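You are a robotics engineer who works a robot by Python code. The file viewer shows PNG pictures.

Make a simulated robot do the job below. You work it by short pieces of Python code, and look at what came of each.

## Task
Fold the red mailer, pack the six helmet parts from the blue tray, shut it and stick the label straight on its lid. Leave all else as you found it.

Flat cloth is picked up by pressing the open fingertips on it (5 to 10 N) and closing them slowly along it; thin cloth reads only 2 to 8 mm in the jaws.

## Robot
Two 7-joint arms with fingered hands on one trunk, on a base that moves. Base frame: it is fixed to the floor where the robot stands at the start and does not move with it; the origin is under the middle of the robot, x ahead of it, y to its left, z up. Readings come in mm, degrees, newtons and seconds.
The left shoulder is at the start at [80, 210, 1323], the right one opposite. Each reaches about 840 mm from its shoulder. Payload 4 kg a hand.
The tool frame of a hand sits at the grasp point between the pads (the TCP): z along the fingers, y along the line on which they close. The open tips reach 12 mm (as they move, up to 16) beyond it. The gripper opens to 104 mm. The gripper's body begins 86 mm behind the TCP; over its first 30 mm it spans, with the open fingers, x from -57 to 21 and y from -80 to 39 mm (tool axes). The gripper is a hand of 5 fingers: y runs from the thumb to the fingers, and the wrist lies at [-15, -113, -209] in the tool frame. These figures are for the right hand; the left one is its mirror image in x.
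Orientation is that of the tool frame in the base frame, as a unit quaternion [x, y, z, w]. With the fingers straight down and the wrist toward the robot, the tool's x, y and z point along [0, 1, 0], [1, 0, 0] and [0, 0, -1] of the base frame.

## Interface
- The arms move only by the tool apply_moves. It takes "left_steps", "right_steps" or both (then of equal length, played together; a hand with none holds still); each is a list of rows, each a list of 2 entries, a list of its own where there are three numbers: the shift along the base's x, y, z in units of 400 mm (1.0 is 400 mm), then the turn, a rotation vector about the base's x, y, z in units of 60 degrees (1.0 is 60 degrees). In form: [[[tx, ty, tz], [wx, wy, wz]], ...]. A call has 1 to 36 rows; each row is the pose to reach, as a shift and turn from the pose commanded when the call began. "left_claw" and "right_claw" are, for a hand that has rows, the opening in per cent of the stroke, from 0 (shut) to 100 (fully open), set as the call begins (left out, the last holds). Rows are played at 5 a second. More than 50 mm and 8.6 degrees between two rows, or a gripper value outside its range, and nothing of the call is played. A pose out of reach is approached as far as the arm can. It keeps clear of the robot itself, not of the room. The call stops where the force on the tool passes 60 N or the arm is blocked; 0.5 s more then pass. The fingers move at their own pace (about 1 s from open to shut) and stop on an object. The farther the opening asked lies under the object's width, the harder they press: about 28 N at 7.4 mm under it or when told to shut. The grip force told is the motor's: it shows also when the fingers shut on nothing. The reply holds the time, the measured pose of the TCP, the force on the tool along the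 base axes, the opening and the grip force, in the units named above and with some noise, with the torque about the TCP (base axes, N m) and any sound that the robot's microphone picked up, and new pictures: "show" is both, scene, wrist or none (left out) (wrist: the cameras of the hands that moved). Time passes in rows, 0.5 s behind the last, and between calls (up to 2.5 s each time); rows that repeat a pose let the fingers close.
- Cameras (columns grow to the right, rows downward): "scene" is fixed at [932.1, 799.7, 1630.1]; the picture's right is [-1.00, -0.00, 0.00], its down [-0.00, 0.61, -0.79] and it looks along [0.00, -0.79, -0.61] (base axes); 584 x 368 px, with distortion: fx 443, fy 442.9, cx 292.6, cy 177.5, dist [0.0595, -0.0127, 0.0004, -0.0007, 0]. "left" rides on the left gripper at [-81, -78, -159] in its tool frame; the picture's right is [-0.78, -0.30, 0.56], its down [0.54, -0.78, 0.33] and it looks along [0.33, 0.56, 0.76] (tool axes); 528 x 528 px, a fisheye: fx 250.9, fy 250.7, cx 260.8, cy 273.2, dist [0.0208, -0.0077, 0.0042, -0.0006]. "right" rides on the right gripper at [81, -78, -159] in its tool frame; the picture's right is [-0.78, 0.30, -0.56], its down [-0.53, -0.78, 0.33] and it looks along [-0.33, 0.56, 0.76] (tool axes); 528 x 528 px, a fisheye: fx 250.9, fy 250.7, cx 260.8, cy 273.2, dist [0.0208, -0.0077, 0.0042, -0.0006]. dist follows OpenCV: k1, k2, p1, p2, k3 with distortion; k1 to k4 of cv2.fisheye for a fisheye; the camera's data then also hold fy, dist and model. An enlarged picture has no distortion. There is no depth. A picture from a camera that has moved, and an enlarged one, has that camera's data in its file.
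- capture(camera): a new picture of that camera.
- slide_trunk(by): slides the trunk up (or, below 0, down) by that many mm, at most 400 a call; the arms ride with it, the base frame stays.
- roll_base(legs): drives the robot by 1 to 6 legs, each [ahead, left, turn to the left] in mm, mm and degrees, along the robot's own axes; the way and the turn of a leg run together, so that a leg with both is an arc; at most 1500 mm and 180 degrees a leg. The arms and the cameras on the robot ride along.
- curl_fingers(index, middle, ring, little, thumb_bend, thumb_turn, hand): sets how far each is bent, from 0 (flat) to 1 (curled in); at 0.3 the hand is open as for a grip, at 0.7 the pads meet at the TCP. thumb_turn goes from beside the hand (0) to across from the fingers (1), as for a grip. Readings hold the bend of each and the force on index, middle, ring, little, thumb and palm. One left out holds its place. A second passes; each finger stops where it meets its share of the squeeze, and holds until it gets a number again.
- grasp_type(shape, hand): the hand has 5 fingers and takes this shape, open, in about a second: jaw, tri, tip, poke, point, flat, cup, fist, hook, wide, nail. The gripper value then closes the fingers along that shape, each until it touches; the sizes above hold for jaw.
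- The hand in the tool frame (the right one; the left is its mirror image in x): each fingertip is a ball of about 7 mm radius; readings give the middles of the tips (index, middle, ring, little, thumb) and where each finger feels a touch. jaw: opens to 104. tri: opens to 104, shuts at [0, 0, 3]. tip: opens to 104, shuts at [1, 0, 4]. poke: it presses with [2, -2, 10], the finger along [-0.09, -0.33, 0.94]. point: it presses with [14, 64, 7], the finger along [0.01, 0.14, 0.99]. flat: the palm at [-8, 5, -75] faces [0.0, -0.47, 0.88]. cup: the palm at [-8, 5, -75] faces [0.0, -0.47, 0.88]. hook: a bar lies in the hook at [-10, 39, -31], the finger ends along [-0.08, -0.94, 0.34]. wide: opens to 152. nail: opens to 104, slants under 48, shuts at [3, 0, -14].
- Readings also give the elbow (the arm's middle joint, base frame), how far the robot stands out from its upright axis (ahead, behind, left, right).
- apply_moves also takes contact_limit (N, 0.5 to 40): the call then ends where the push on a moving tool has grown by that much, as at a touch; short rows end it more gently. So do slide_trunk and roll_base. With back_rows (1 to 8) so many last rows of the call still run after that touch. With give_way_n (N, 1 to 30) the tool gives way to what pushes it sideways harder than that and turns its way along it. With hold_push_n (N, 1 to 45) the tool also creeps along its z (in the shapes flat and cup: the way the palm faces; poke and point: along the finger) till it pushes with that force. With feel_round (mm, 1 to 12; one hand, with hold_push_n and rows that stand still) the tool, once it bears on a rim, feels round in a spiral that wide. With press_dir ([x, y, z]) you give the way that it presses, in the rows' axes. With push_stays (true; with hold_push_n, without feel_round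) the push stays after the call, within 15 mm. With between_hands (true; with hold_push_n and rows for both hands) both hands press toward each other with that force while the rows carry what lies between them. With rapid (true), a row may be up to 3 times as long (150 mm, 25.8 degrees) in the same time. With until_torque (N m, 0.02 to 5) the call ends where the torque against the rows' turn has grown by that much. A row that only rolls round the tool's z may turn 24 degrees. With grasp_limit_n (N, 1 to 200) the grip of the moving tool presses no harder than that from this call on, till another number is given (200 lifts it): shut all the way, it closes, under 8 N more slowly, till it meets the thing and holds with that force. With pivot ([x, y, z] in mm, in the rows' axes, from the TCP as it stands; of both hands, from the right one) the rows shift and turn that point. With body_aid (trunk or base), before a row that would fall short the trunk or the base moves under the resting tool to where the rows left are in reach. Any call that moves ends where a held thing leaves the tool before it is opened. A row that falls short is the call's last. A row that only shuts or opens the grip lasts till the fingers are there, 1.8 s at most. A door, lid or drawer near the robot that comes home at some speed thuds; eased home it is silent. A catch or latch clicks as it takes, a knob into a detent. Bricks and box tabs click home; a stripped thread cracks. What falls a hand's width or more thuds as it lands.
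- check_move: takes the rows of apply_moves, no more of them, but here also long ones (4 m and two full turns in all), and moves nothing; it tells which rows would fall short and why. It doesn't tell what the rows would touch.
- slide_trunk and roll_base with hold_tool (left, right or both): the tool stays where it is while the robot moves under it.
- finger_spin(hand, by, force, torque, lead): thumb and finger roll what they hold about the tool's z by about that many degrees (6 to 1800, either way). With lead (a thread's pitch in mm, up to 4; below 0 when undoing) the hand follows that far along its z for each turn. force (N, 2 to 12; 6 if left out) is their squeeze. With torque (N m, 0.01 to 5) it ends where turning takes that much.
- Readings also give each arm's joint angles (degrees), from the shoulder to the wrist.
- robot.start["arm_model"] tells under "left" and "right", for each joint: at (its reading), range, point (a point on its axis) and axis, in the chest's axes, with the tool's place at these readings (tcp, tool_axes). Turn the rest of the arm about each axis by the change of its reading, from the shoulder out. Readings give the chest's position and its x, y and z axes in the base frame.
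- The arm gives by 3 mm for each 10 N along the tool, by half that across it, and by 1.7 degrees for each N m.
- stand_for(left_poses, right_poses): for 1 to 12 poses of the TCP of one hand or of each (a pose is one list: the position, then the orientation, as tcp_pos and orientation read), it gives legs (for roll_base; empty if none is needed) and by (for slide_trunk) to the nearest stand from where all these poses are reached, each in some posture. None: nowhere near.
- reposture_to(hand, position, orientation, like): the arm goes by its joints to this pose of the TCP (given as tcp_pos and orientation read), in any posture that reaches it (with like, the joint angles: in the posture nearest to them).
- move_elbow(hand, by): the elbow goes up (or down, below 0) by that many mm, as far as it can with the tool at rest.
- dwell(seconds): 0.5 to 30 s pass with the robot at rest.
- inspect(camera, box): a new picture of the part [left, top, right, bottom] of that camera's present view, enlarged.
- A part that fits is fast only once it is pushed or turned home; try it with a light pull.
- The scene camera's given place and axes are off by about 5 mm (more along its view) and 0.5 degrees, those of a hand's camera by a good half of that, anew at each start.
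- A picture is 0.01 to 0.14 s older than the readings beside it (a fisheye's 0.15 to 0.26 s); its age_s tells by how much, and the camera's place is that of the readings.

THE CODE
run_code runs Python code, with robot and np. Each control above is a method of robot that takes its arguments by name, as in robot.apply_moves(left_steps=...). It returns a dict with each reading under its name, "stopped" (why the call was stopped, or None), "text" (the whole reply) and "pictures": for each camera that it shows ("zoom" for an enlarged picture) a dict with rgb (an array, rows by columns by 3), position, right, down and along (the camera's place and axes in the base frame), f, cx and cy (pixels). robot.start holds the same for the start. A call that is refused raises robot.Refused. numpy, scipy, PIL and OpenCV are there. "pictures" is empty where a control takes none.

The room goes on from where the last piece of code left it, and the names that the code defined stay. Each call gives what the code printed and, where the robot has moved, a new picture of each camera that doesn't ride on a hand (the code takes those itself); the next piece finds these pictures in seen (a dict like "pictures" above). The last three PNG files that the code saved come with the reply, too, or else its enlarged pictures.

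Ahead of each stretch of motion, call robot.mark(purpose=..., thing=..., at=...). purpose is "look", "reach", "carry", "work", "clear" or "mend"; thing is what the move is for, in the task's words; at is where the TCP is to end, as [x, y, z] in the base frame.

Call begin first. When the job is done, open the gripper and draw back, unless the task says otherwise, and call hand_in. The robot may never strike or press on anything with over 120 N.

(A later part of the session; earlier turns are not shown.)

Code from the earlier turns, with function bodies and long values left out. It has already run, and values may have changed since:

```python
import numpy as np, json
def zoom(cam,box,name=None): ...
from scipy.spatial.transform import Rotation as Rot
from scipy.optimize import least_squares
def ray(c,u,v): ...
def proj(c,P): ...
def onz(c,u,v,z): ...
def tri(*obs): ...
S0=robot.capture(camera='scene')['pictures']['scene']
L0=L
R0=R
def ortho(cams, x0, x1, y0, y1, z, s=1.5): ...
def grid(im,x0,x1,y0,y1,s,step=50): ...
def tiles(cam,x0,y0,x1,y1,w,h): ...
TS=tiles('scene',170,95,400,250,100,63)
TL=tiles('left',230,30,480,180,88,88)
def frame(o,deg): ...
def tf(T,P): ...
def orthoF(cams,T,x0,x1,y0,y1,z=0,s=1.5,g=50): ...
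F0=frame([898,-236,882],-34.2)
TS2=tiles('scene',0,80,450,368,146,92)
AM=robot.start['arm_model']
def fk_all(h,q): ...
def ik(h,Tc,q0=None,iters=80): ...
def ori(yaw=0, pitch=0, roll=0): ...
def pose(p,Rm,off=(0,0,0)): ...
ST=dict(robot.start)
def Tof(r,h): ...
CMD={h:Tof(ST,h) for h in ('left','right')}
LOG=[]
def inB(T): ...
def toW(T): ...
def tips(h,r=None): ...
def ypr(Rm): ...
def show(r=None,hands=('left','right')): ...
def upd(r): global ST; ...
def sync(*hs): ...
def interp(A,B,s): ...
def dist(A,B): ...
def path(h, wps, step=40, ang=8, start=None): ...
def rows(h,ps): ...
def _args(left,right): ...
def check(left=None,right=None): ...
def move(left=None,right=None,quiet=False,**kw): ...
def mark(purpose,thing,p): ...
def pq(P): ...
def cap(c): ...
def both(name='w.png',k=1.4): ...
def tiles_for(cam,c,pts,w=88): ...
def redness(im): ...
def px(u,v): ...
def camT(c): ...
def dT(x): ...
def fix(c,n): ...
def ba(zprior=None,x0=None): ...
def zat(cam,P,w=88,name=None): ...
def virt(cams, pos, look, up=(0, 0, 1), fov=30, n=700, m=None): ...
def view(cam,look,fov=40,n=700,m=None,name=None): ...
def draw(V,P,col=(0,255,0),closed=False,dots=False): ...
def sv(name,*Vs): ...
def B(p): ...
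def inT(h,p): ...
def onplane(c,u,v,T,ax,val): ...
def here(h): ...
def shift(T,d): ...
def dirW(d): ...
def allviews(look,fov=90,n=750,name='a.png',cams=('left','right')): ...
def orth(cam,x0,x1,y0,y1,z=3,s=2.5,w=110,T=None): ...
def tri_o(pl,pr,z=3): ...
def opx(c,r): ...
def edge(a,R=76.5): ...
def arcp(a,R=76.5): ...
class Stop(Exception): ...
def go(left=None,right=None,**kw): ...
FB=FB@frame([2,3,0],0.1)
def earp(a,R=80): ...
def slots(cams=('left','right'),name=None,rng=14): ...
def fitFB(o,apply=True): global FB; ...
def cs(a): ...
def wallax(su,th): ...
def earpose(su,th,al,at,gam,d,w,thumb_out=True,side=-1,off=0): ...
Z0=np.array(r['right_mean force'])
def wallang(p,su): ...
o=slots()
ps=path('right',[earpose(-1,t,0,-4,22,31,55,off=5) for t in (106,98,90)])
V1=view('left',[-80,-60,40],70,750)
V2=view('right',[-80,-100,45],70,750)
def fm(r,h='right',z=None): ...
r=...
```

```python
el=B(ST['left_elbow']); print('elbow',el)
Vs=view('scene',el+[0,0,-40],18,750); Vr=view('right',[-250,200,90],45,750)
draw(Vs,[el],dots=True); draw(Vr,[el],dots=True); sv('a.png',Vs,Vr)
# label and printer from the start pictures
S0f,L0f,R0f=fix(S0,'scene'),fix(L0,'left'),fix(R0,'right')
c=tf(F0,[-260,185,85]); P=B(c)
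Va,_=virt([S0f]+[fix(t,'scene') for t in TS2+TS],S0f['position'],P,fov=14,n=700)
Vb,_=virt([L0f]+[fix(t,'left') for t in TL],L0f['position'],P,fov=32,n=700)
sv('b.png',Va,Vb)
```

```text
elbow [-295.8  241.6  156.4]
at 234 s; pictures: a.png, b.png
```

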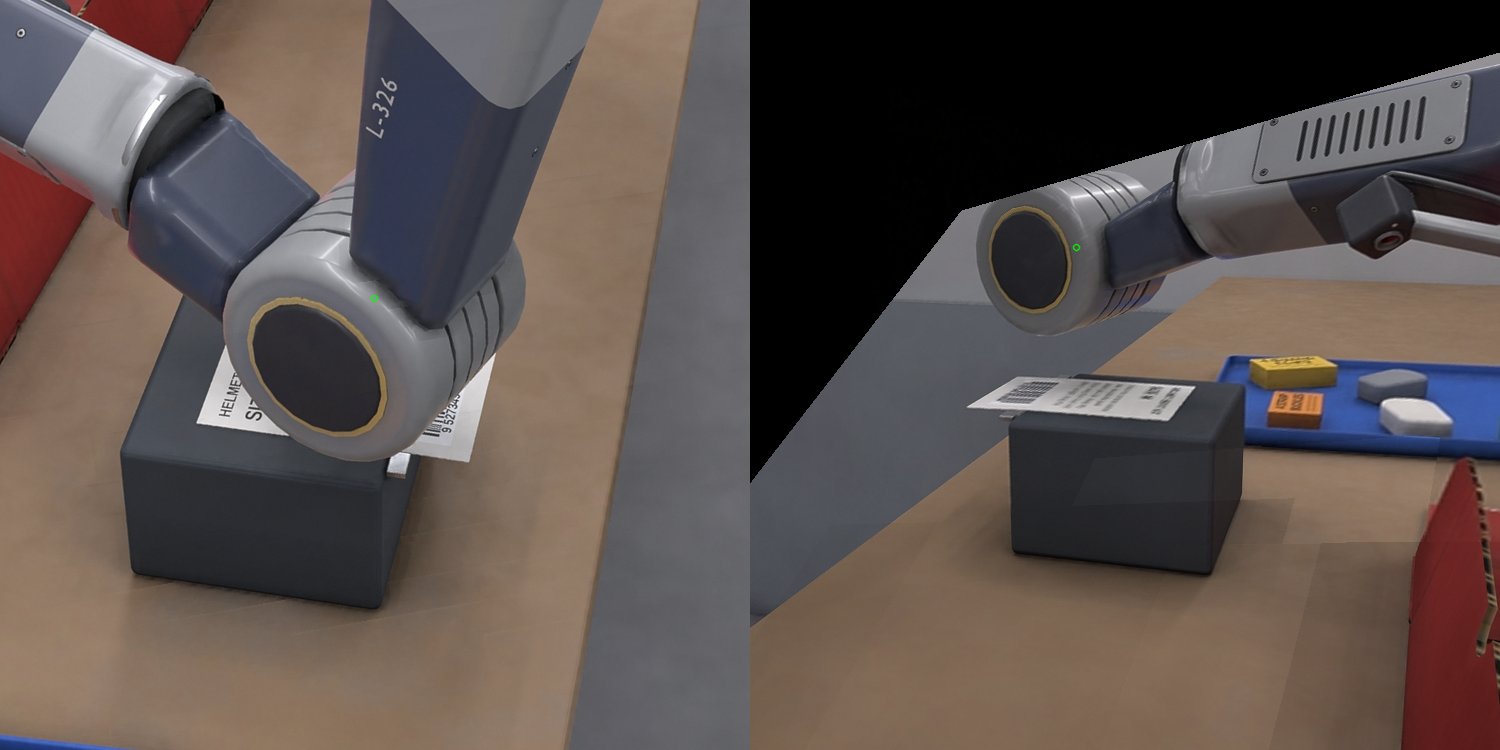

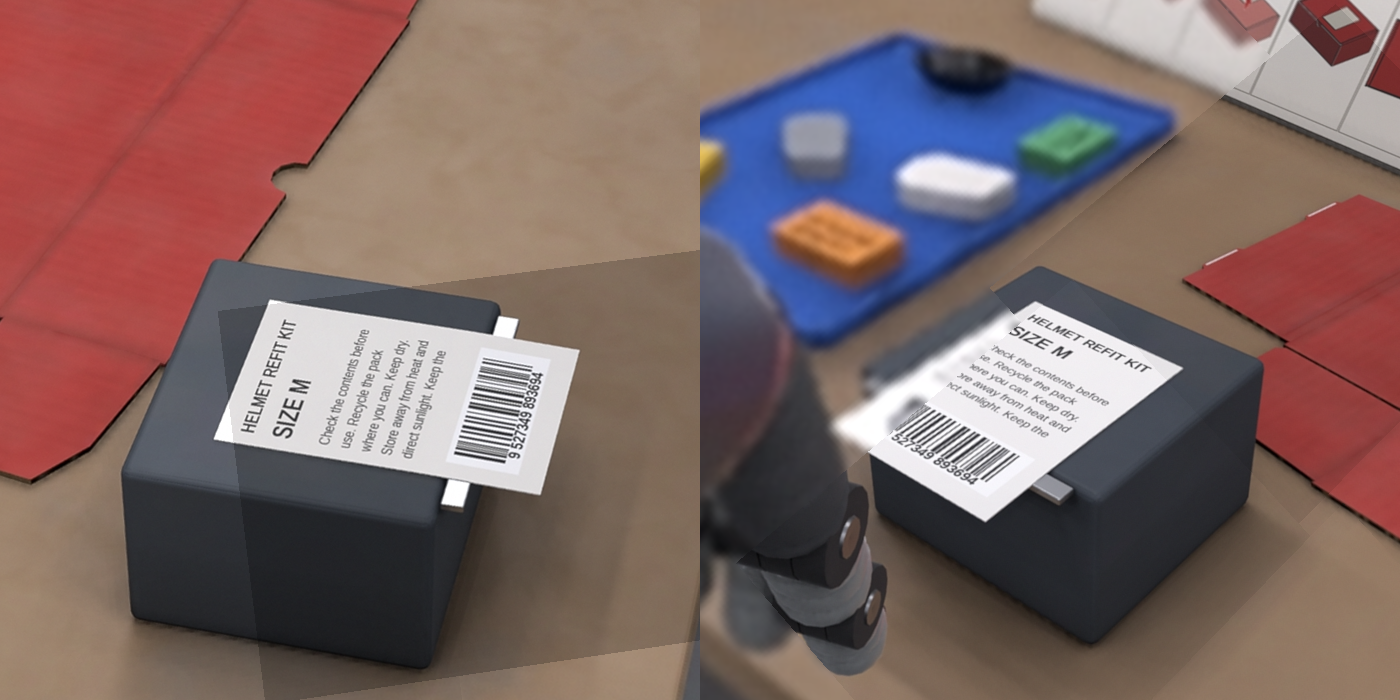

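```python
LAB=[]
for nm,obs_ in dict(back_right=[(Va,269,300),(Vb,482,368),(Vr,420,421)],front_right=[(Va,579,350),(Vb,286,521),(Vr,217,408)],back_left=[(Va,214,440),(Vb,332,302),(Vr,446,387)],front_left=[(Va,541,494),(Vb,133,423),(Vr,261,377)]).items():
    p,e=tri(*obs_); LAB.append(p); print(nm,B(p),e)
LAB=np.array(LAB); print(np.linalg.norm(LAB[0]-LAB[1]),np.linalg.norm(LAB[0]-LAB[2]))
print('elbow radius',np.linalg.norm(onplane(Vr,290,336,FB,1,205)-onplane(Vr,290,188,FB,1,205))/2, onplane(Vr,290,336,FB,1,205))
r=upd(robot.dwell(seconds=0.5)); print(r['left_fingertips']); 
TL_=np.array([-0.6,-47.5,4]); Rl=ori(-58,3)
def wallpt(su,th,w,off,v): ew,n=wallax(su,th); return np.array([84.*su,v,1.5])+w*ew-off*n
sync('left'); L_=here('left')
pl=path('left',[shift(L_,[8,0,35]),pose([-22,85,92],ori(-72,2),TL_),pose([-62,70,94],Rl,TL_),pose([-80,62,72],Rl,TL_),pose(wallpt(-1,115,58,11,60),Rl,TL_)]+[pose(wallpt(-1,t,58,8,60),Rl,TL_) for t in (126,140,155,170,177)],step=35)
print(len(pl)); check(pl,None)
iC=np.linalg.inv(frame(ST['chest position'],-33.4)); q=ST['left_joint angles']
def ikn(h,Tc,q0):
    m=AM[h];rg=np.array(m['range']);q=np.array(q0,float)
    for it in range(40):
        T,P,A=fk_all(h,q); e=np.r_[(Tc[:3,3]-T[:3,3])/200,Rot.from_matrix(Tc[:3,:3]@T[:3,:3].T).as_rotvec()]
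        J=np.vstack([np.cross(A,T[:3,3]-P).T/200,A.T]); dq=J.T@np.linalg.solve(J@J.T+1e-3*np.eye(6),e)
        q=np.clip(q+np.degrees(dq)*min(1,0.3/max(1e-9,np.abs(dq).max())),rg[:,0],rg[:,1])
    T,P,A=fk_all(h,q); return q,P,np.linalg.norm(Tc[:3,3]-T[:3,3])
def predict(h,ps,every=2):
    Ch=frame(ST['chest position'],ST['robot x, y, heading'][2]); iC=np.linalg.inv(Ch); q=ST[h+'_joint angles']
    for i,P in enumerate(ps):
        q,Pj,e=ikn(h,iC@toW(P),q)
        if i%every==every-1 or i==len(ps)-1: print(i,q.round(0),'elbow',B(tf(Ch,Pj[3])).round(0),'wrist',B(tf(Ch,Pj[5])).round(0),round(e,1))
predict('left',pl)
```

```text
back_right [-213.4  170.2   74.7] [0.4, 0.5, 0.7]
front_right [-327.6  159.9   73.8] [0.4, 0.7, 0.6]
back_left [-220.5  247.1   74.6] [0.3, 0.4, 0.6]
front_left [-335.4  235.5   75.2] [1.7, 3.1, 3.5]
114.65391612666737 77.2095431606332
elbow radius 42.20872604319618 [-304.   205.   107.7]
[[-5.9, 47.6, 4.4], [10.2, 48.2, 3.9], [27.6, 48.4, -0.8], [42.2, 47.1, -14.2], [0.4, -47.8, 2.9]]
13
every row is in reach
left fingertips at the last pose, as now bent (base frame): [[911.0, -268.0, 884.0], [928.0, -268.0, 884.0], [944.0, -267.0, 888.0], [959.0, -266.0, 902.0], [914.0, -172.0, 879.0]]
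1 [ -2.  23.  -9.  82.  39. -90. -65.] elbow [-282.  242.  161.] wrist [ -8. 166. 258.] 0.0
3 [ -5.  23.  -8.  92.  34. -89. -48.] elbow [-283.  238.  161.] wrist [-30. 160. 303.] 0.0
5 [ -9.  14.  -9. 103.  25. -83. -32.] elbow [-328.  242.  149.] wrist [-90. 144. 303.] 0.0
7 [-10.  10. -10. 100.  24. -76. -33.] elbow [-348.  246.  146.] wrist [-97. 134. 268.] 0.0
9 [ -9.  13.  -9.  94.  25. -74. -35.] elbow [-332.  242.  149.] wrist [-72. 134. 254.] 0.0
11 [ -9.  14.  -9.  87.  26. -69. -39.] elbow [-325.  241.  150.] wrist [-56. 134. 229.] 0.0
12 [ -9.  14.  -9.  86.  27. -68. -39.] elbow [-326.  241.  150.] wrist [-54. 134. 222.] 0.0
at 235 s; pictures: scene
```

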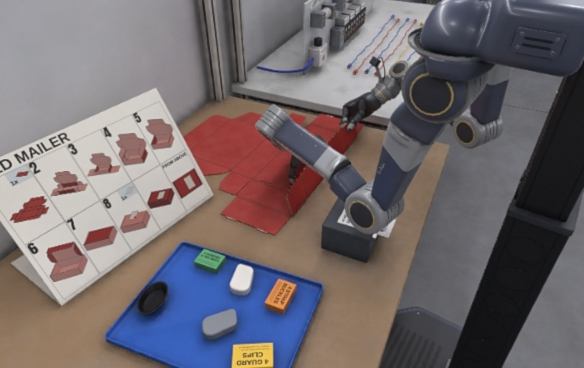

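```python
TL_=np.array([0.4,-47.8,2.9])
pl=path('left',[shift(L_,[10,0,35]),pose([-18,88,92],ori(-72,2),TL_),pose([-60,70,96],Rl,TL_),pose([-78,62,74],Rl,TL_),(pose(wallpt(-1,116,57,9,60),Rl,TL_),12)],step=35)
mark('reach','front wall of the red mailer',pl[-1])
r=go(pl,None); print(tips('left'),r.get('left_touch')); show(hands=['right'])
o=slots(); print(o); fitFB(o)
V1=view('left',[-60,0,30],80,750); V2=view('right',[-70,-60,35],60,750); sv('a.png',V1,V2)
```

```text
!! off left 13.3 0.8
t 237.0 stopped: None []
  left tcp [-43.8  18.4  48.9] ypr [-58.5   3.3  -0.5] F [0.9 0.2 0.9] gap 79.0 grip 0.1 ff [0.1, 0.1, 0.0, 0.1, 1.3, 0.0] q [-9.4, 8.3, -10.1, 98.7, 24.7, -73.6, -34.8]
[[-23.9 -25.4  47.3]
 [ -9.9 -17.5  47.7]
 [  5.   -8.3  52.3]
 [ 16.4   1.1  65.4]
 [-70.1  59.   43.2]] [None, None, None, None, [-7.9, -53.1, -27.3]]
t 237.0 stopped: None []
  right tcp [ -55.5 -163.1   51.4] ypr [-50.3 -47.5  54.5] F [ 0.5 -0.9  9.7] gap 0.7 grip 19.6 ff [8.1, 7.3, 2.2, 0.0, 20.2, 0.0] q [64.9, 5.8, -36.7, 86.4, 58.4, -85.9, 11.6]
[('left', np.float64(44.5), np.float64(-125.0), 4.5, 11.25, 0.75), ('right', np.float64(44.5), np.float64(-125.0), -2.25, 14.0, 0.7)]
fit [ 1.1 12.6] 0.0
at 237 s; pictures: scene, a.png
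```

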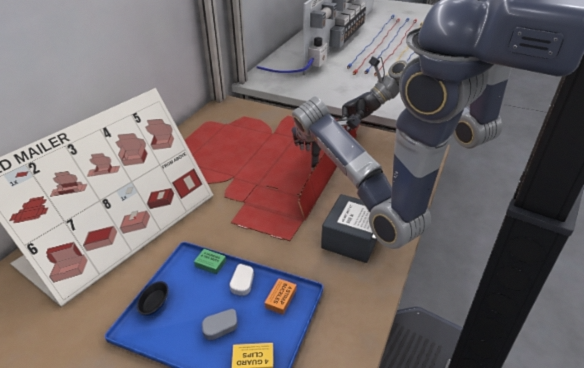

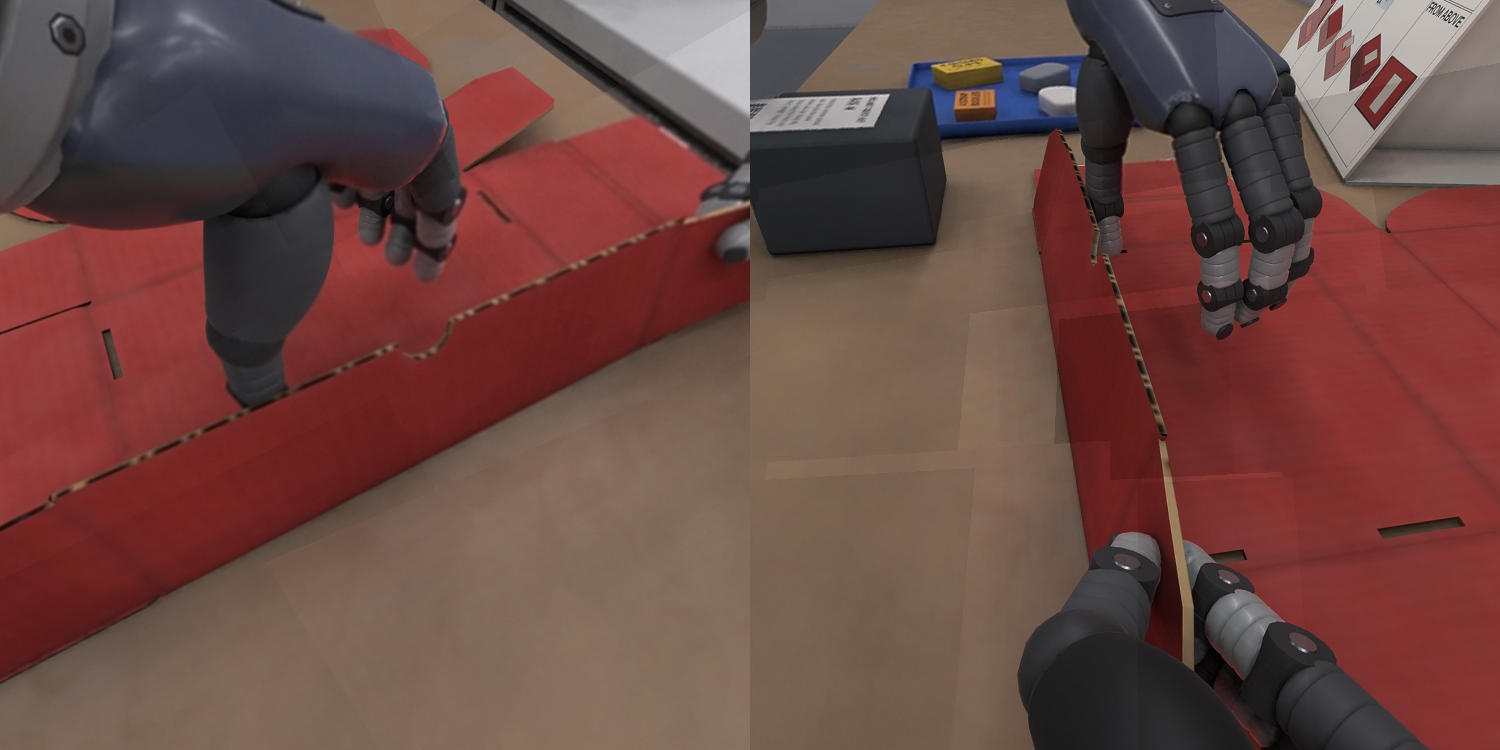

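```python
print('cmd-meas',inB(CMD['left'])[:3,3]-inB(Tof(ST,'left'))[:3,3])
sync('left')
for V,uv in ((V1,(106,330)),(V1,(119,378)),(V1,(483,194)),(V1,(509,221)),(V2,(629,534)),(V2,(712,521)),(V2,(494,554))):
    print(onplane(V,*uv,FB,2,3))
```

```text
cmd-meas [ 1.6  1.  13.2]
[ 35.2 123.7   3. ]
[  0.6 119.7   3. ]
[  62.3 -126.9    3. ]
[  32.2 -130.1    3. ]
[  23.9 -125.     3. ]
[  58.8 -120.9    3. ]
[ -29.8 -130.8    3. ]
at 237 s; pictures: none, as the robot has not moved
```

```python
FB=FB@frame([-13.8,-6.2,0],5.8)
o=slots(); print(o); fitFB(o)
for V,uv,v in ((V1,(453,320),-11),(V1,(396,346),11),(V2,(356,256),-11),(V2,(414,437),-128)):
    p=onplane(V,*uv,FB,1,v); print(p,wallang(p,-1),np.hypot(p[0]+84,p[2]-1.5))
print(tips('left')[4],tips('right'))
L_=here('left'); Rl=ori(-62,3); t0=tf(L_,TL_)
pl=path('left',[shift(L_,[6,0,20]),pose([t0[0]+4,t0[1],88],Rl,TL_),pose([-62,55,90],Rl,TL_),pose([-77,55,72],Rl,TL_),(pose(wallpt(-1,114,57,10,55),Rl,TL_),10)],step=28)
mark('mend','front wall of the red mailer',pl[-1])
r=go(pl,None); print(tips('left'),r.get('left_touch')); show(hands=['right'])
V1=view('left',[-60,0,30],80,750); V2=view('right',[-70,-60,35],60,750); sv('a.png',V1,V2)
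```

```text
[('left', np.float64(44.5), np.float64(125.0), 0.0, -0.75, 0.95), ('left', np.float64(44.5), np.float64(-125.0), 4.5, -1.0, 0.94), ('right', np.float64(44.5), np.float64(-125.0), -1.5, 3.25, 0.97)]
fit [0.8 0.2] 0.34
[-64.2 -11.   78.8] 104.35027692822912 79.76141132110253
[-62.8  11.   75.4] 106.01865882508204 76.83340994469135
[-64.2 -11.   72.3] 105.63706397676813 73.51794009673449
[ -64.5 -128.    73.6] 105.09938807438098 74.69487888444905
[-52.2  58.2  43.2] [[ -64.3 -160.    57.2]
 [ -69.1 -166.4   42.7]
 [ -74.2 -172.5   27.7]
 [ -72.6 -191.5   15.6]
 [ -77.4 -158.4   58.2]]
t 238.6 stopped: None []
  left tcp [-46.8  14.   62.6] ypr [-62.    2.9   0. ] F [-1.  -0.5  1. ] gap 79.1 grip 0.1 ff [0.1, 0.0, 0.0, 0.1, 0.5, 0.0] q [-11.0, 6.0, -11.3, 104.1, 20.4, -74.7, -28.7]
[[-29.6 -30.9  60.6]
 [-15.1 -23.8  61.1]
 [  0.2 -15.6  65.8]
 [ 12.2  -7.   79.1]
 [-69.5  57.2  57.3]] [None, None, None, None, [5.7, -46.1, 4.8]]
t 238.6 stopped: None []
  right tcp [ -61.3 -164.5   50.9] ypr [-56.6 -47.6  54.4] F [ 0.9 -0.3  8.9] gap 0.3 grip 20.3 ff [8.7, 7.5, 1.0, 0.0, 18.9, 0.0] q [64.8, 5.8, -36.7, 86.4, 58.3, -85.8, 11.7]
at 239 s; pictures: scene, a.png
```

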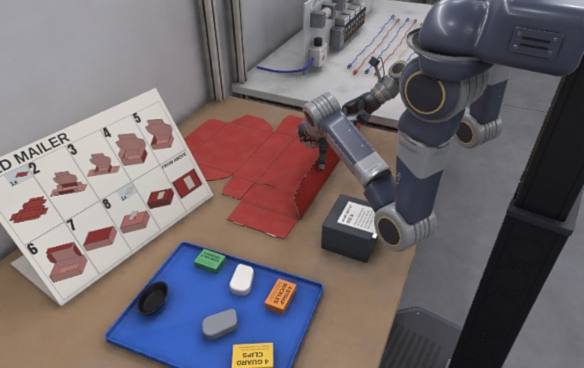

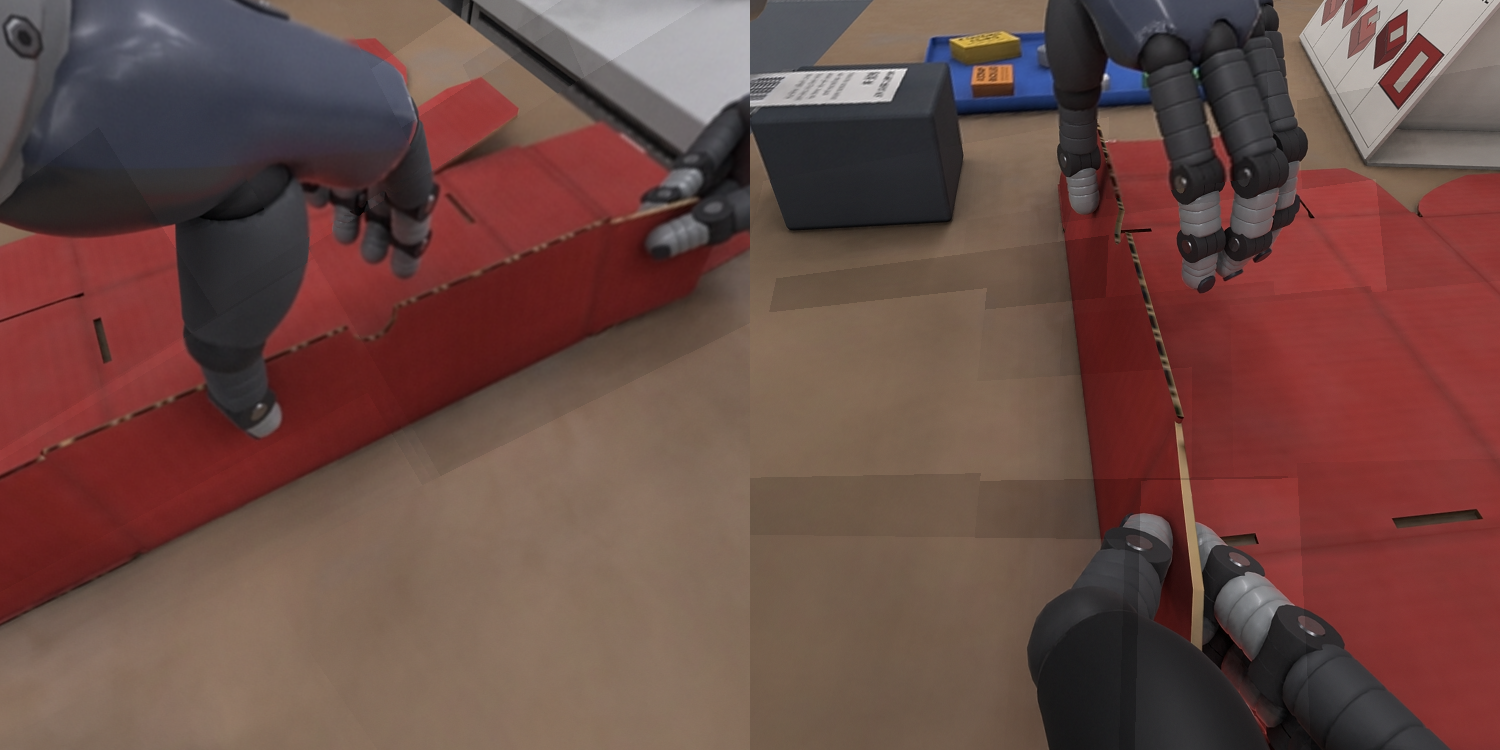

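```python
o=slots(); print(o); fitFB(o)
def rotabout(T,p,axis,deg):
    M=np.eye(4);M[:3,:3]=Rot.from_rotvec(np.radians(deg)*np.array(axis,float)).as_matrix();M[:3,3]=np.array(p)-M[:3,:3]@np.array(p,float);return M@T
R_=here('right'); L_=here('left'); t0=tf(L_,TL_); print(t0)
pr=[rotabout(shift(R_,np.array([16,0,-7])*s),R_[:3,3]+np.array([16,0,-7])*s,[0,1,0],5*s) for s in (0.25,0.5,0.75,1)]
pl=[shift(L_,np.array([16,0,-12])*s) for s in (0.25,0.5,0.75,1)]
mark('work','front wall of the red mailer',pl[-1])
r=go(pl,pr); print(tips('left')[4],r.get('left_touch'),r.get('right_touch'))
o=slots(); print(o); fitFB(o)
def wall_ov(V,su,angs):
    for a,col in zip(angs,((0,255,0),(255,255,0),(0,255,255),(255,0,255))):
        ew,n=wallax(su,a); draw(V,[np.array([84*su,v,1.5])+76*ew for v in (-128,128)],col)
V1=view('left',[-60,0,30],80,750); V2=view('right',[-60,-60,35],60,750)
for V in (V1,V2): wall_ov(V,-1,(110,120,130)); draw(V,[[-84,-128,0],[-84,128,0]])
sv('a.png',V1,V2)
```

```text
[('left', np.float64(44.5), np.float64(125.0), 4.5, -2.75, 0.95), ('left', np.float64(44.5), np.float64(-125.0), 1.5, 1.0, 0.87), ('right', np.float64(44.5), np.float64(-125.0), -2.75, 0.25, 0.96)]
fit [1.9 0.4] -1.15
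[-73.   53.2  57.6]
t 239.8 stopped: None []
  left tcp [-33.6  12.6  54.2] ypr [-60.7   2.8   0. ] F [-0.9  0.6  2.1] gap 81.5 grip 0.0 ff [0.0, 0.0, 0.0, 0.0, 1.8, 0.0] q [-10.4, 8.1, -10.8, 100.1, 21.5, -73.4, -30.4]
  right tcp [ -45.9 -166.2   44.4] ypr [-59.  -52.   49.9] F [-3.9 -1.5  9.6] gap 0.3 grip 20.2 ff [9.5, 6.3, 1.0, 6.9, 18.7, 0.0] q [60.9, 10.6, -38.5, 82.9, 57.7, -84.0, 18.5]
[-57.2  55.3  49. ] [None, None, None, None, [4.7, -45.7, 7.0]] [[5.4, -8.9, 1.0], [-9.4, -7.9, 0.2], [-28.1, -5.6, -2.1], [-50.4, 21.1, -24.3], [0.6, -11.6, 3.6]]
[('left', np.float64(44.5), np.float64(125.0), 8.75, -5.0, 0.95), ('left', np.float64(44.5), np.float64(-125.0), 3.75, -4.75, 0.94), ('right', np.float64(44.5), np.float64(-125.0), 0.25, -2.5, 0.95)]
fit [ 5.4 -2.9] -1.51
at 240 s; pictures: scene, a.png
```

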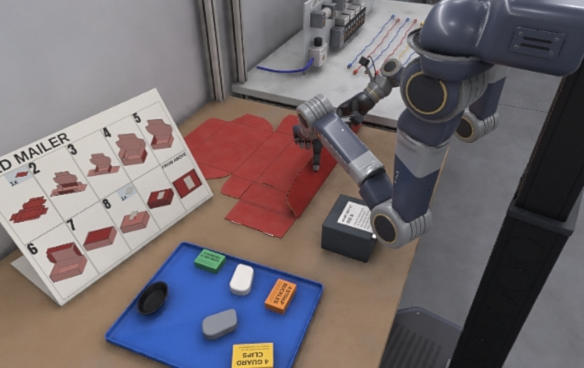

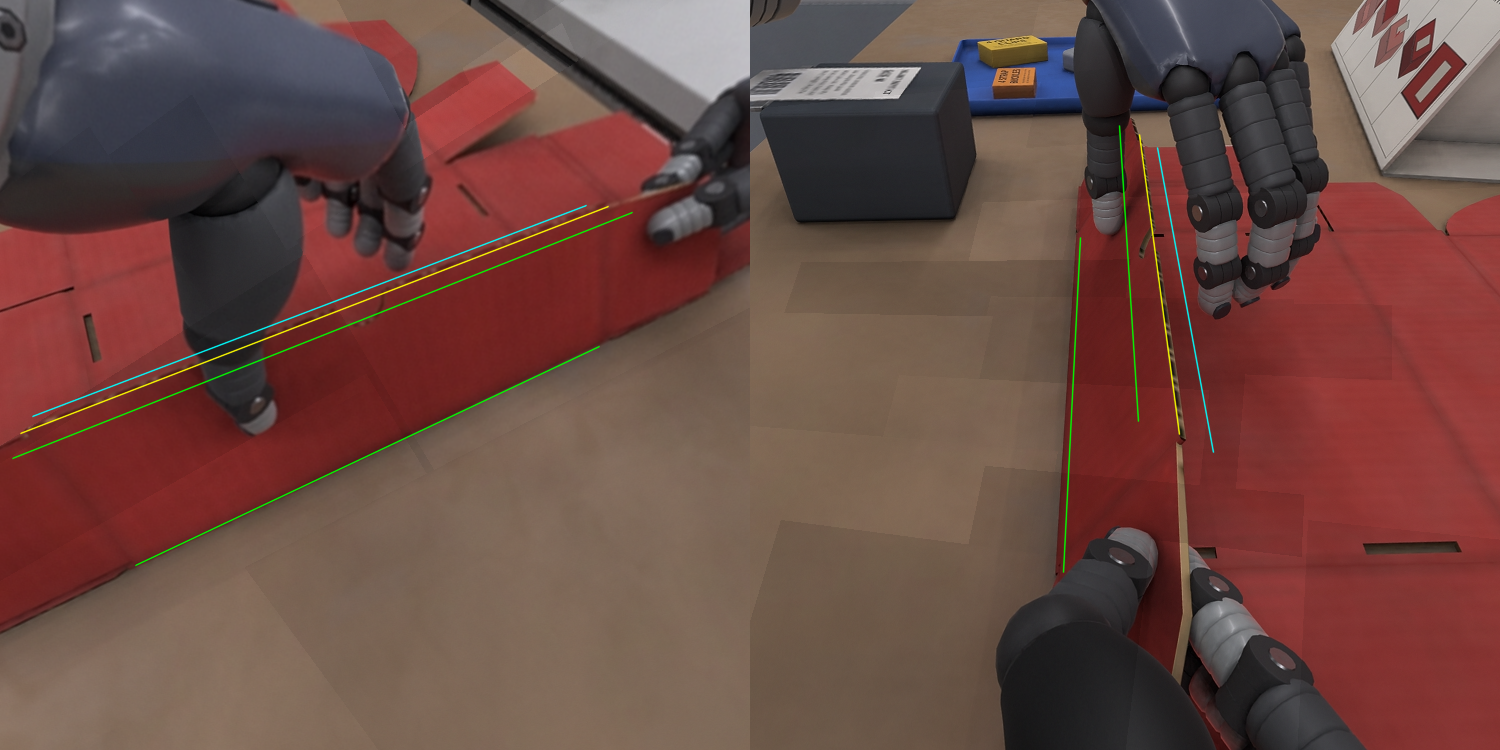

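```python
R_=here('right'); L_=here('left'); Rl=L_[:3,:3]; t0=tf(L_,TL_); print(t0, wallpt(-1,120,55,6,t0[1]))
zt=R_[:3,2]
pr=[shift(R_,-zt*a+np.array([-b,0,b])) for a,b in ((6,2),(24,3),(48,4),(70,6),(85,12))]
pl=[pose(wallpt(-1,t,55,6,t0[1]),Rl,TL_) for t in (124,128,134,142,151)]
mark('work','front wall of the red mailer',pose(wallpt(-1,178,55,7,t0[1]),Rl,TL_))
r=go(pl,pr,right_claw=15); print(tips('left')[4],r.get('left_touch'))
o=slots(); print(o); fitFB(o)
V1=view('left',[-40,0,20],80,750); V2=view('right',[-50,-60,25],60,750)
for V in (V1,V2): wall_ov(V,-1,(140,150,160)); draw(V,[[-84,-128,0],[-84,128,0]])
sv('a.png',V1,V2)
```

```text
[-63.8  54.4  45.6] [-61.7  54.4  52.1]
t 241.8 stopped: None []
  left tcp [-13.   13.4  39. ] ypr [-59.2   2.9   0.1] F [-1.6  0.5  0. ] gap 80.5 grip 0.0 ff [0.0, 0.0, 0.0, 0.0, 1.2, 0.0] q [-9.4, 11.1, -10.0, 94.0, 23.3, -70.8, -33.3]
  right tcp [ -56.2 -240.4   86.2] ypr [-57.5 -52.2  50.2] F [ 0.4 -0.7 -0.3] gap 15.0 grip 0.0 ff [0.1, 0.1, 0.7, 0.1, 0.0, 0.0] q [65.9, 20.5, -36.3, 80.3, 64.0, -93.3, 18.3]
[-37.3  54.8  33.9] [None, None, None, None, [4.7, -42.6, -39.1]]
[('left', np.float64(-44.5), np.float64(125.0), 7.25, 9.5, 1.0), ('right', np.float64(-44.5), np.float64(125.0), -4.0, 9.75, 1.0)]
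fit [1.6 9.6] -0.0
at 242 s; pictures: scene, a.png
```

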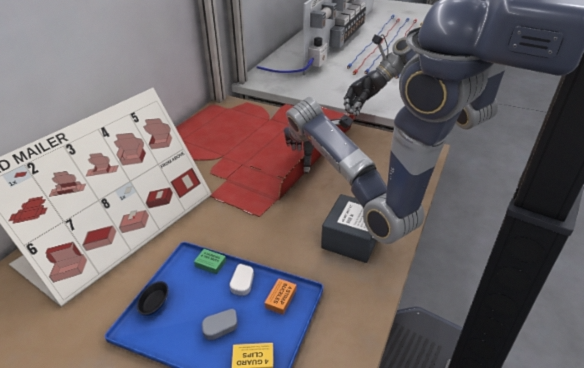

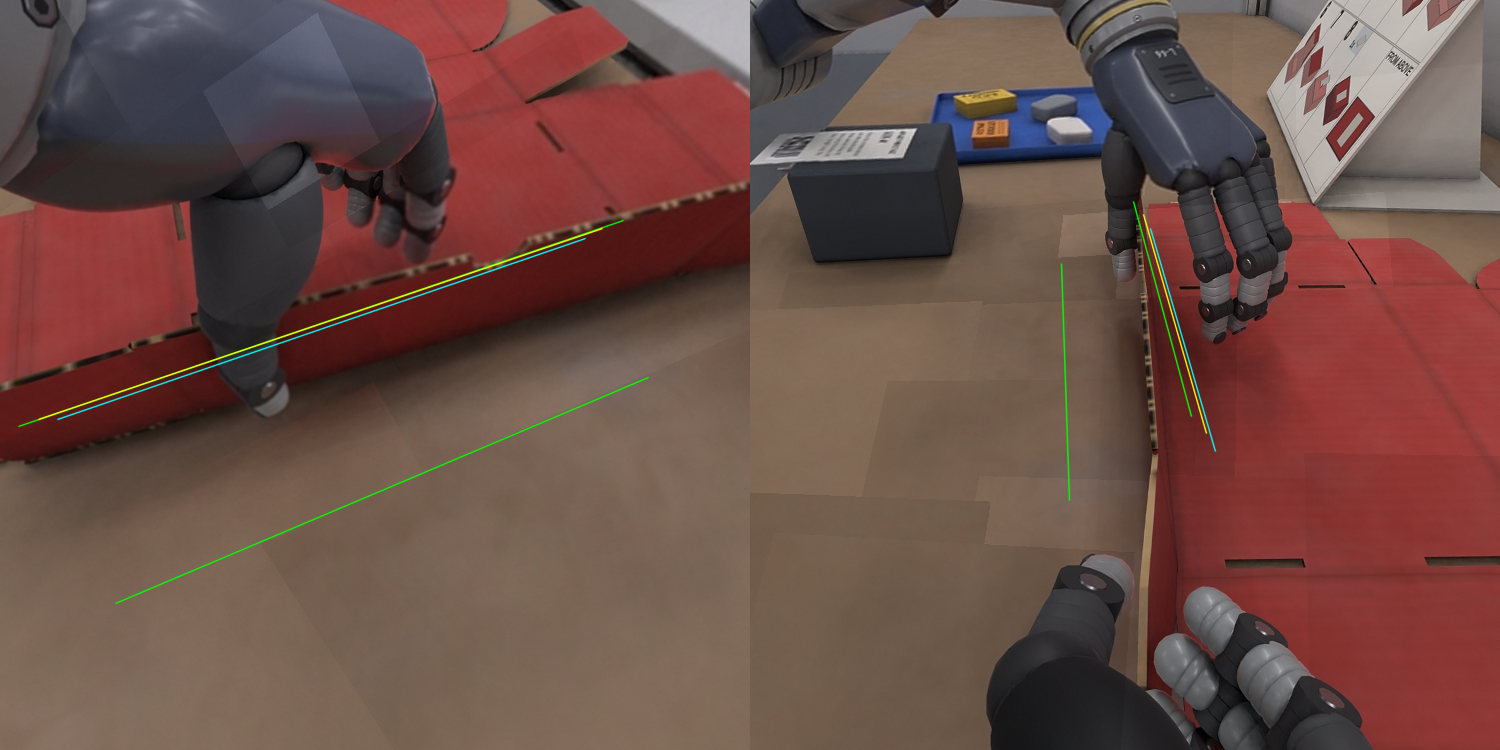

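```python
def setFB_from(V,pts):
    global FB
    A=np.array([p for p,_ in pts],float); Q=np.array([onplane(V,*uv,FB,2,3)[:2] for _,uv in pts])
    a,q=A-A.mean(0),Q-Q.mean(0); th=np.arctan2((a[:,0]*q[:,1]-a[:,1]*q[:,0]).sum(),(a*q).sum()); c,s=np.cos(th),np.sin(th)
    t=Q.mean(0)-np.array([[c,-s],[s,c]])@A.mean(0); print('shift',t,np.degrees(th)); FB=FB@frame([t[0],t[1],0],np.degrees(th))
setFB_from(V2,[((-44.5,-125),(515,563)),((-44.5,125),(455,287)),((44.5,125),(572,286))])
o=slots(); print(o); fitFB(o)
print('FB in F0',(np.linalg.inv(F0)@FB)[:3,3],np.degrees(np.arctan2(FB[1,0],FB[0,0]))+34.2); show(); print(tips('left'),tips('right'))
V3=view('scene',[200,50,0],30,1100,700); sv('a.png',V3)
V2=view('right',[150,100,20],70,900); sv('b.png',V2)
```

```text
shift [ 56.9 -54.6] -4.774306135137547
[('left', np.float64(44.5), np.float64(-125.0), 1.75, -1.5, 0.95), ('right', np.float64(44.5), np.float64(125.0), -1.5, -0.5, 0.89), ('right', np.float64(44.5), np.float64(-125.0), 0.0, -0.25, 0.98), ('right', np.float64(-44.5), np.float64(-125.0), -0.75, -0.75, 0.98)]
fit [-0.5 -0.9] 0.37
FB in F0 [ 68.3 -30.   -3.5] 3.4629706321112366
t 241.8 stopped: None []
  left tcp [-75.3  53.6  39. ] ypr [-54.8   2.9   0.1] F [-1.6  0.3  0. ] gap 80.5 grip 0.0 ff [0.0, 0.0, 0.0, 0.0, 1.2, 0.0] q [-9.4, 11.1, -10.0, 94.0, 23.3, -70.8, -33.3]
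  right tcp [ -98.9 -202.8   86.2] ypr [-53.1 -52.2  50.2] F [ 0.4 -0.7 -0.3] gap 15.0 grip 0.0 ff [0.1, 0.1, 0.7, 0.1, 0.0, 0.0] q [65.9, 20.5, -36.3, 80.3, 64.0, -93.3, 18.3]
[[ -52.6   11.2   37. ]
 [ -39.1   20.    37.5]
 [ -24.9   30.    42.3]
 [ -14.1   40.    55.6]
 [-102.7   93.    33.9]] [[ -83.7 -199.1   82.7]
 [ -92.4 -204.5   69.4]
 [ -98.7 -215.5   57.3]
 [-104.3 -232.5   48.7]
 [-113.4 -197.9   93.1]]
at 242 s; pictures: a.png, b.png
```

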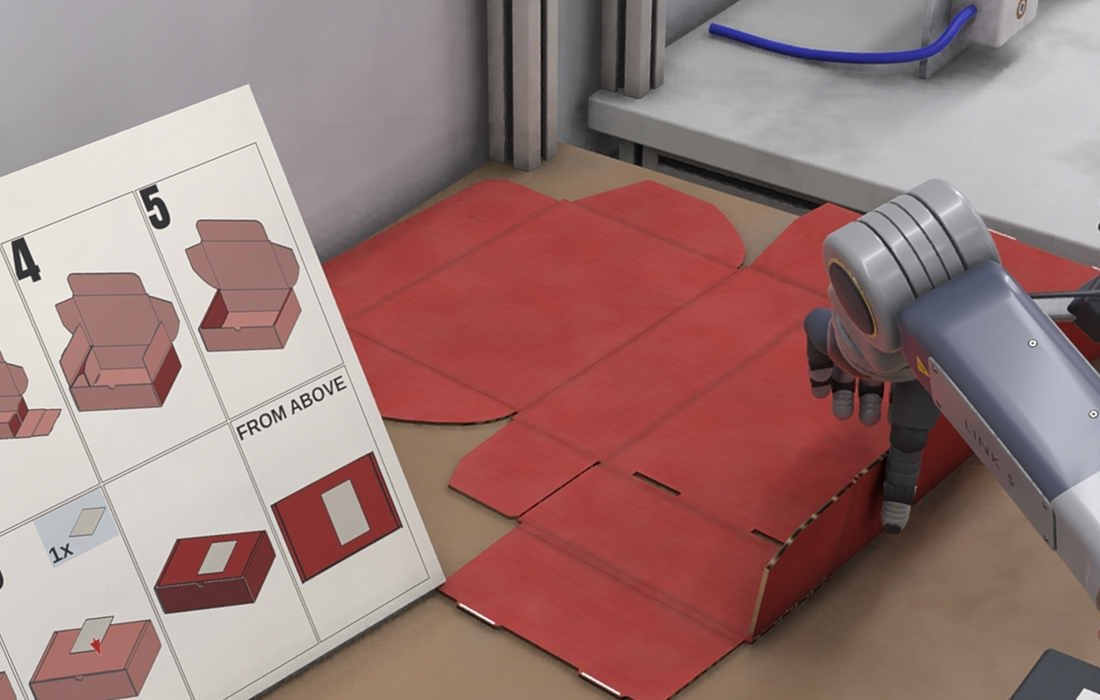

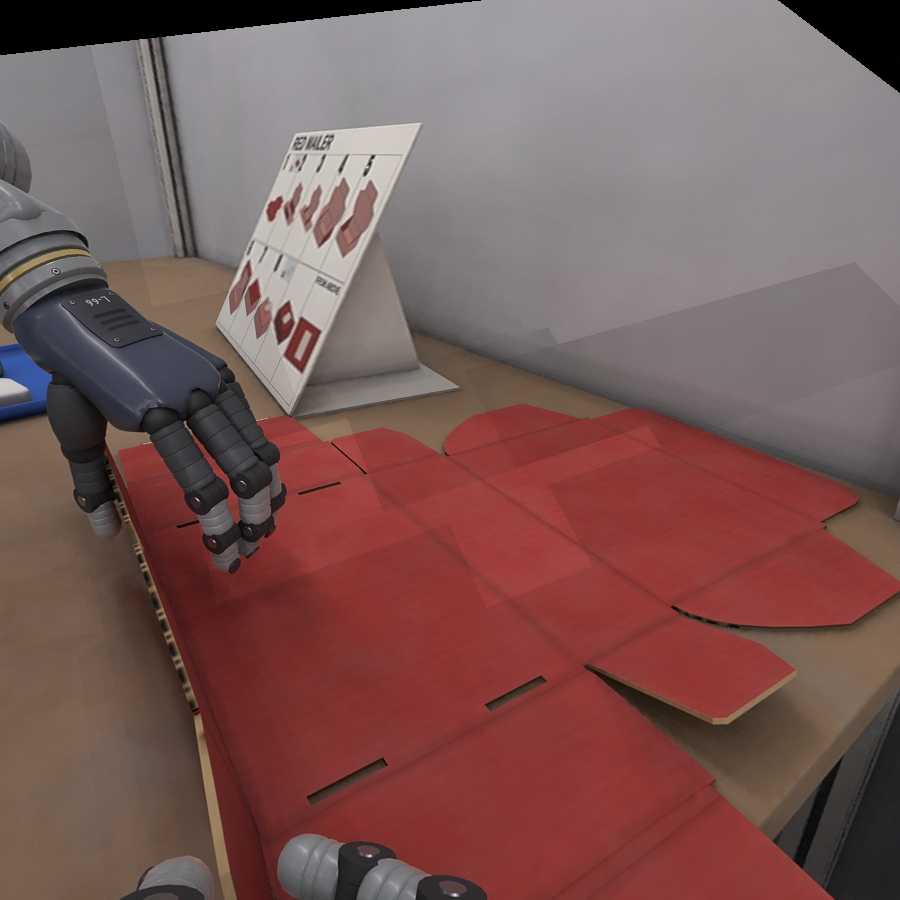

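```python
R_=here('right'); L_=here('left'); zt=R_[:3,2]
pr=path('right',[shift(R_,-zt*32+[-8,0,5]),shift(R_,-zt*50+[-12,0,25])],step=18)
H1=pose([13,50,24],ori(-86,0.5))
pl=path('left',[shift(L_,[-22,0,22]),shift(L_,[-25,0,56]),pose([-25,50,95],ori(-72,1)),pose([10,50,55],ori(-84,0.5)),H1],step=32)
print(len(pl),len(pr)); r=check(pl,pr)
mark('mend','base of the red mailer',H1)
r=go(pl,pr); print(tips('left'))
o=slots(); print(o); fitFB(o)
V1=view('left',[-80,-100,30],60,750); V2=view('right',[-100,-130,35],70,750)
for V in (V1,V2): wall_ov(V,-1,(50,60,70)); draw(V,[[-84,-128,0],[-84,128,0]])
sv('a.png',V1,V2)
```

```text
9 4
every row is in reach
left fingertips at the last pose, as now bent (base frame): [[949.0, -302.0, 900.0], [964.0, -310.0, 900.0], [978.0, -317.0, 904.0], [992.0, -323.0, 918.0], [997.0, -219.0, 900.0]]
right fingertips at the last pose, as now bent (base frame): [[734.0, -462.0, 1006.0], [724.0, -464.0, 993.0], [712.0, -469.0, 981.0], [699.0, -481.0, 973.0], [709.0, -447.0, 1017.0]]
!! off right 4.8 0.4
t 244.0 stopped: None []
  left tcp [13.2 51.1 27.3] ypr [-85.8   0.7  -0.3] F [-0.2  0.3  0.1] gap 79.1 grip 0.0 ff [0.1, 0.0, 0.1, 0.0, 0.1, 0.0] q [-5.8, 38.8, -10.3, 54.8, 42.0, -80.1, -71.1]
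  right tcp [-108.7 -247.8  131.9] ypr [-53.  -52.2  50.2] F [-0.3  0.5  0.1] gap 15.0 grip 0.0 ff [0.0, 0.0, 0.0, 0.1, 0.0, 0.0] q [67.7, 27.2, -32.7, 80.6, 67.9, -101.0, 20.9]
[[10.9  3.1 23.5]
 [27.   3.7 23.9]
 [44.3  4.9 28.5]
 [58.9  7.4 41.8]
 [ 9.9 99.1 24. ]]
[('left', np.float64(44.5), np.float64(125.0), -0.75, -3.75, 0.96), ('left', np.float64(-44.5), np.float64(125.0), 0.25, -3.25, 0.96), ('left', np.float64(44.5), np.float64(-125.0), -1.25, 1.0, 0.9), ('left', np.float64(-44.5), np.float64(-125.0), -0.25, 2.0, 0.9), ('right', np.float64(-44.5), np.float64(125.0), -1.0, 0.75, 0.91), ('right', np.float64(44.5), np.float64(-125.0), -1.5, 0.25, 0.98), ('right', np.float64(-44.5), np.float64(-125.0), -1.75, 0.75, 0.97)]
fit [-0.8 -0.3] -0.2
at 244 s; pictures: scene, a.png
```

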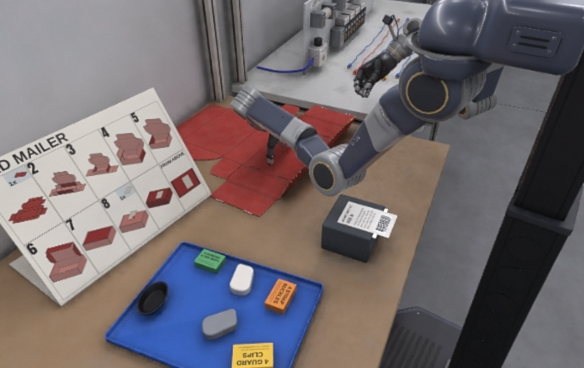

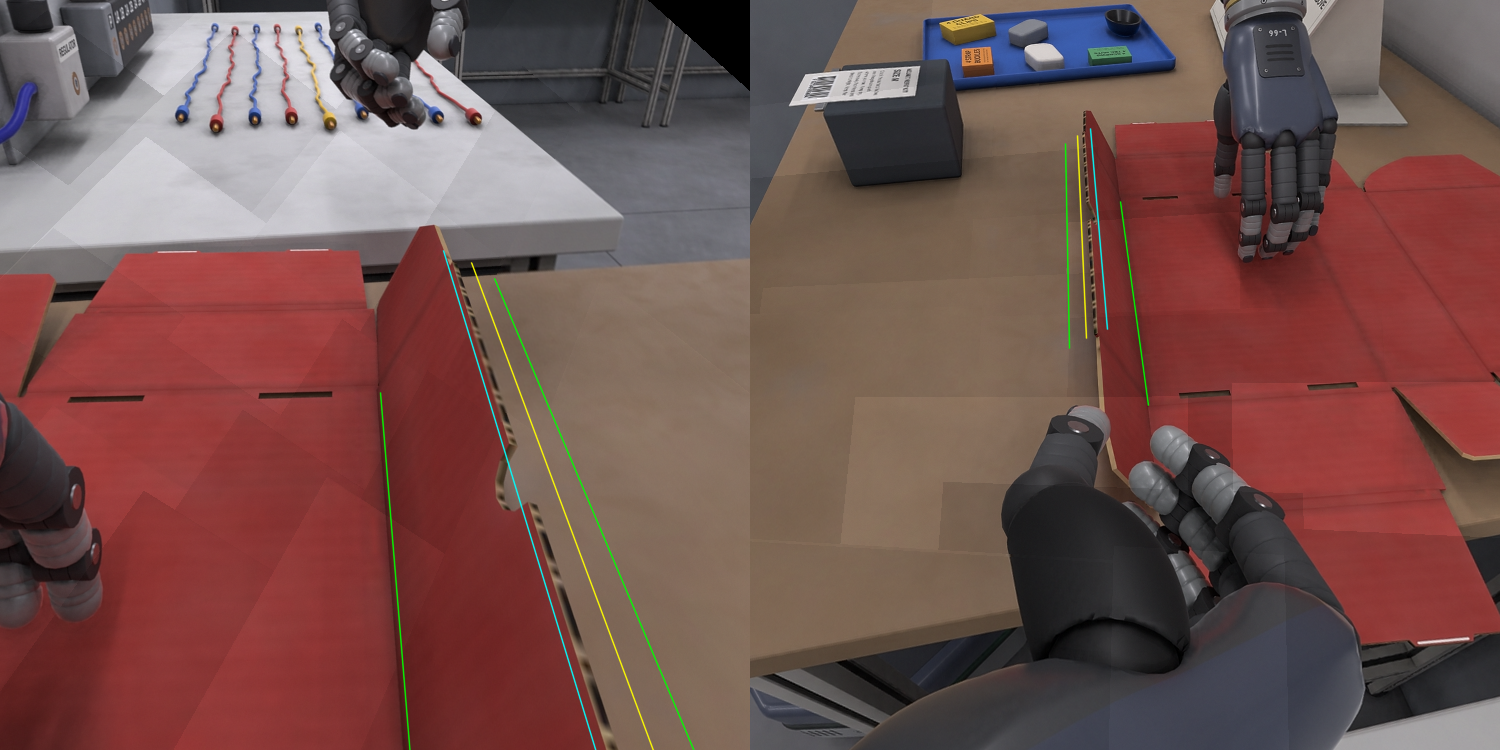

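```python
sync()
p,e=tri((V1,437,226),(V2,365,468)); p=B(p); ew,n=wallax(-1,66); q=p-np.array([-84,-128,1.5]); print(p,e,'w',q@ew,'n',q@n,'d',-q[1],np.degrees(np.arctan2(q@n,-q[1])))
L_=here('left')
r=move([shift(L_,[0,0,-d]) for d in (5,8,10,12,14,16,18)],None,contact_limit=7); print(tips('left'))
```

```text
[-114.4 -205.8   51.3] [3.5, 3.5] w 57.840822156807825 n -7.491760883826597 d 77.84850722385153 -5.49693883849367
t 245.8 stopped: stopped in row 7 (left hand): the force on the tool changed by as much as was asked; the commanded pose now lies on the row's line, as far along as the tool got []
  left tcp [15.1 50.4 15.4] ypr [-85.7   0.7  -0.1] F [-0.9  0.5  3.7] gap 79.6 grip 0.0 ff [0.0, 2.7, 0.0, 0.0, 0.0, 0.1] q [-6.0, 38.8, -10.2, 52.7, 42.2, -78.2, -72.6]
[[12.8  2.5 11.6]
 [28.5  3.9 11.8]
 [46.3  4.3 16.8]
 [60.7  6.9 30.1]
 [11.1 99.8 11.9]]
at 246 s; pictures: scene
```

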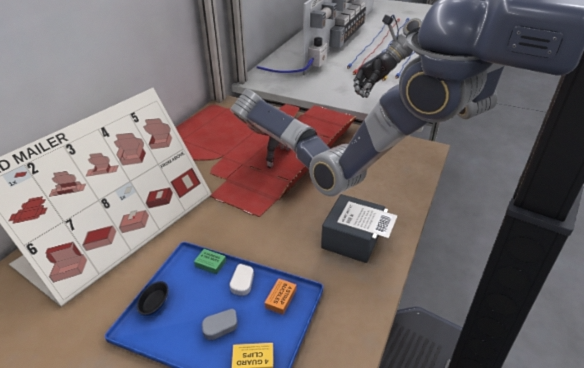

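```python
def truecmd(h):
    r=robot.check_move(**{h+'_steps':[[[0,0,0],[0,0,0]]]})
    k=[k for k in r if 'fingertips' in k and k.startswith(h)]
    if k: P=np.array(r[k[0]],float)
    else:
        line=[l for l in r['text'].split('\n') if l.startswith(h+' fingertips')][0]; P=np.array(json.loads(line.split(': ',1)[1]))
    A=np.array(ST[h+'_fingertips']); T=Tof(ST,h); R0_=T[:3,:3]
    # small rotation with a prior toward the measured orientation
    def res(x): return np.r_[((A@(Rot.from_rotvec(x[3:]).as_matrix()@R0_).T+x[:3])-P).ravel()/0.4,x[3:]/np.radians(0.8)]
    x=least_squares(res,np.r_[T[:3,3],0,0,0]).x
    C=np.eye(4);C[:3,:3]=Rot.from_rotvec(x[3:]).as_matrix()@R0_;C[:3,3]=x[:3];return C
def sync(*hs):
    for h in hs or ('left','right'): CMD[h]=truecmd(h)
for h in ('left','right'): print(h,inB(truecmd(h))[:3,3],inB(Tof(ST,h))[:3,3],ypr(inB(truecmd(h))[:3,:3]))
sync()
FT_=F0@frame([-40,-12,-3.5],0)
D=np.linalg.inv(FB)@FT_
L_=shift(here('left'),[0,0,-2]); 
pl=[L_,L_]+path('left',[(D@L_,12)],start=L_); pl+=[pl[-1]]
mark('mend','red mailer, back from the board',pl[-1])
r=go(pl,None,hold_push_n=9)
FB=FT_.copy(); o=slots(); print(o); fitFB(o); print(tips('left'),inB(CMD['left'])[:3,3])
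both()
```

```text
left [13.9 51.8 15. ] [15.1 50.4 15.4] [-85.7   0.7  -0.6]
right [-106.3 -247.   131.6] [-106.9 -247.8  131.8] [-52.7 -52.1  49.1]
t 248.7 stopped: None []
  left tcp [-87.4  73.2  15. ] ypr [-89.    0.5   0.3] F [ 2.8 -0.3  8.4] gap 80.3 grip 0.0 ff [0.0, 2.8, 0.1, 0.0, 8.2, 0.0] q [-2.5, 19.5, -11.6, 80.2, 39.4, -86.8, -70.6]
[('left', np.float64(-44.5), np.float64(125.0), -12.0, -7.5, 1.0), ('right', np.float64(-44.5), np.float64(125.0), -12.5, -11.75, 1.0), ('right', np.float64(-44.5), np.float64(-125.0), 1.25, 8.75, 1.0)]
fit [-5.5 -1.1] 3.03
[[19.5  1.9 11. ]
 [36.8  3.9 11.7]
 [52.9  1.8 16.4]
 [67.5  3.6 29.8]
 [22.9 96.  12.9]] [22.  51.7 10.4]
at 249 s; pictures: scene, w.png
```

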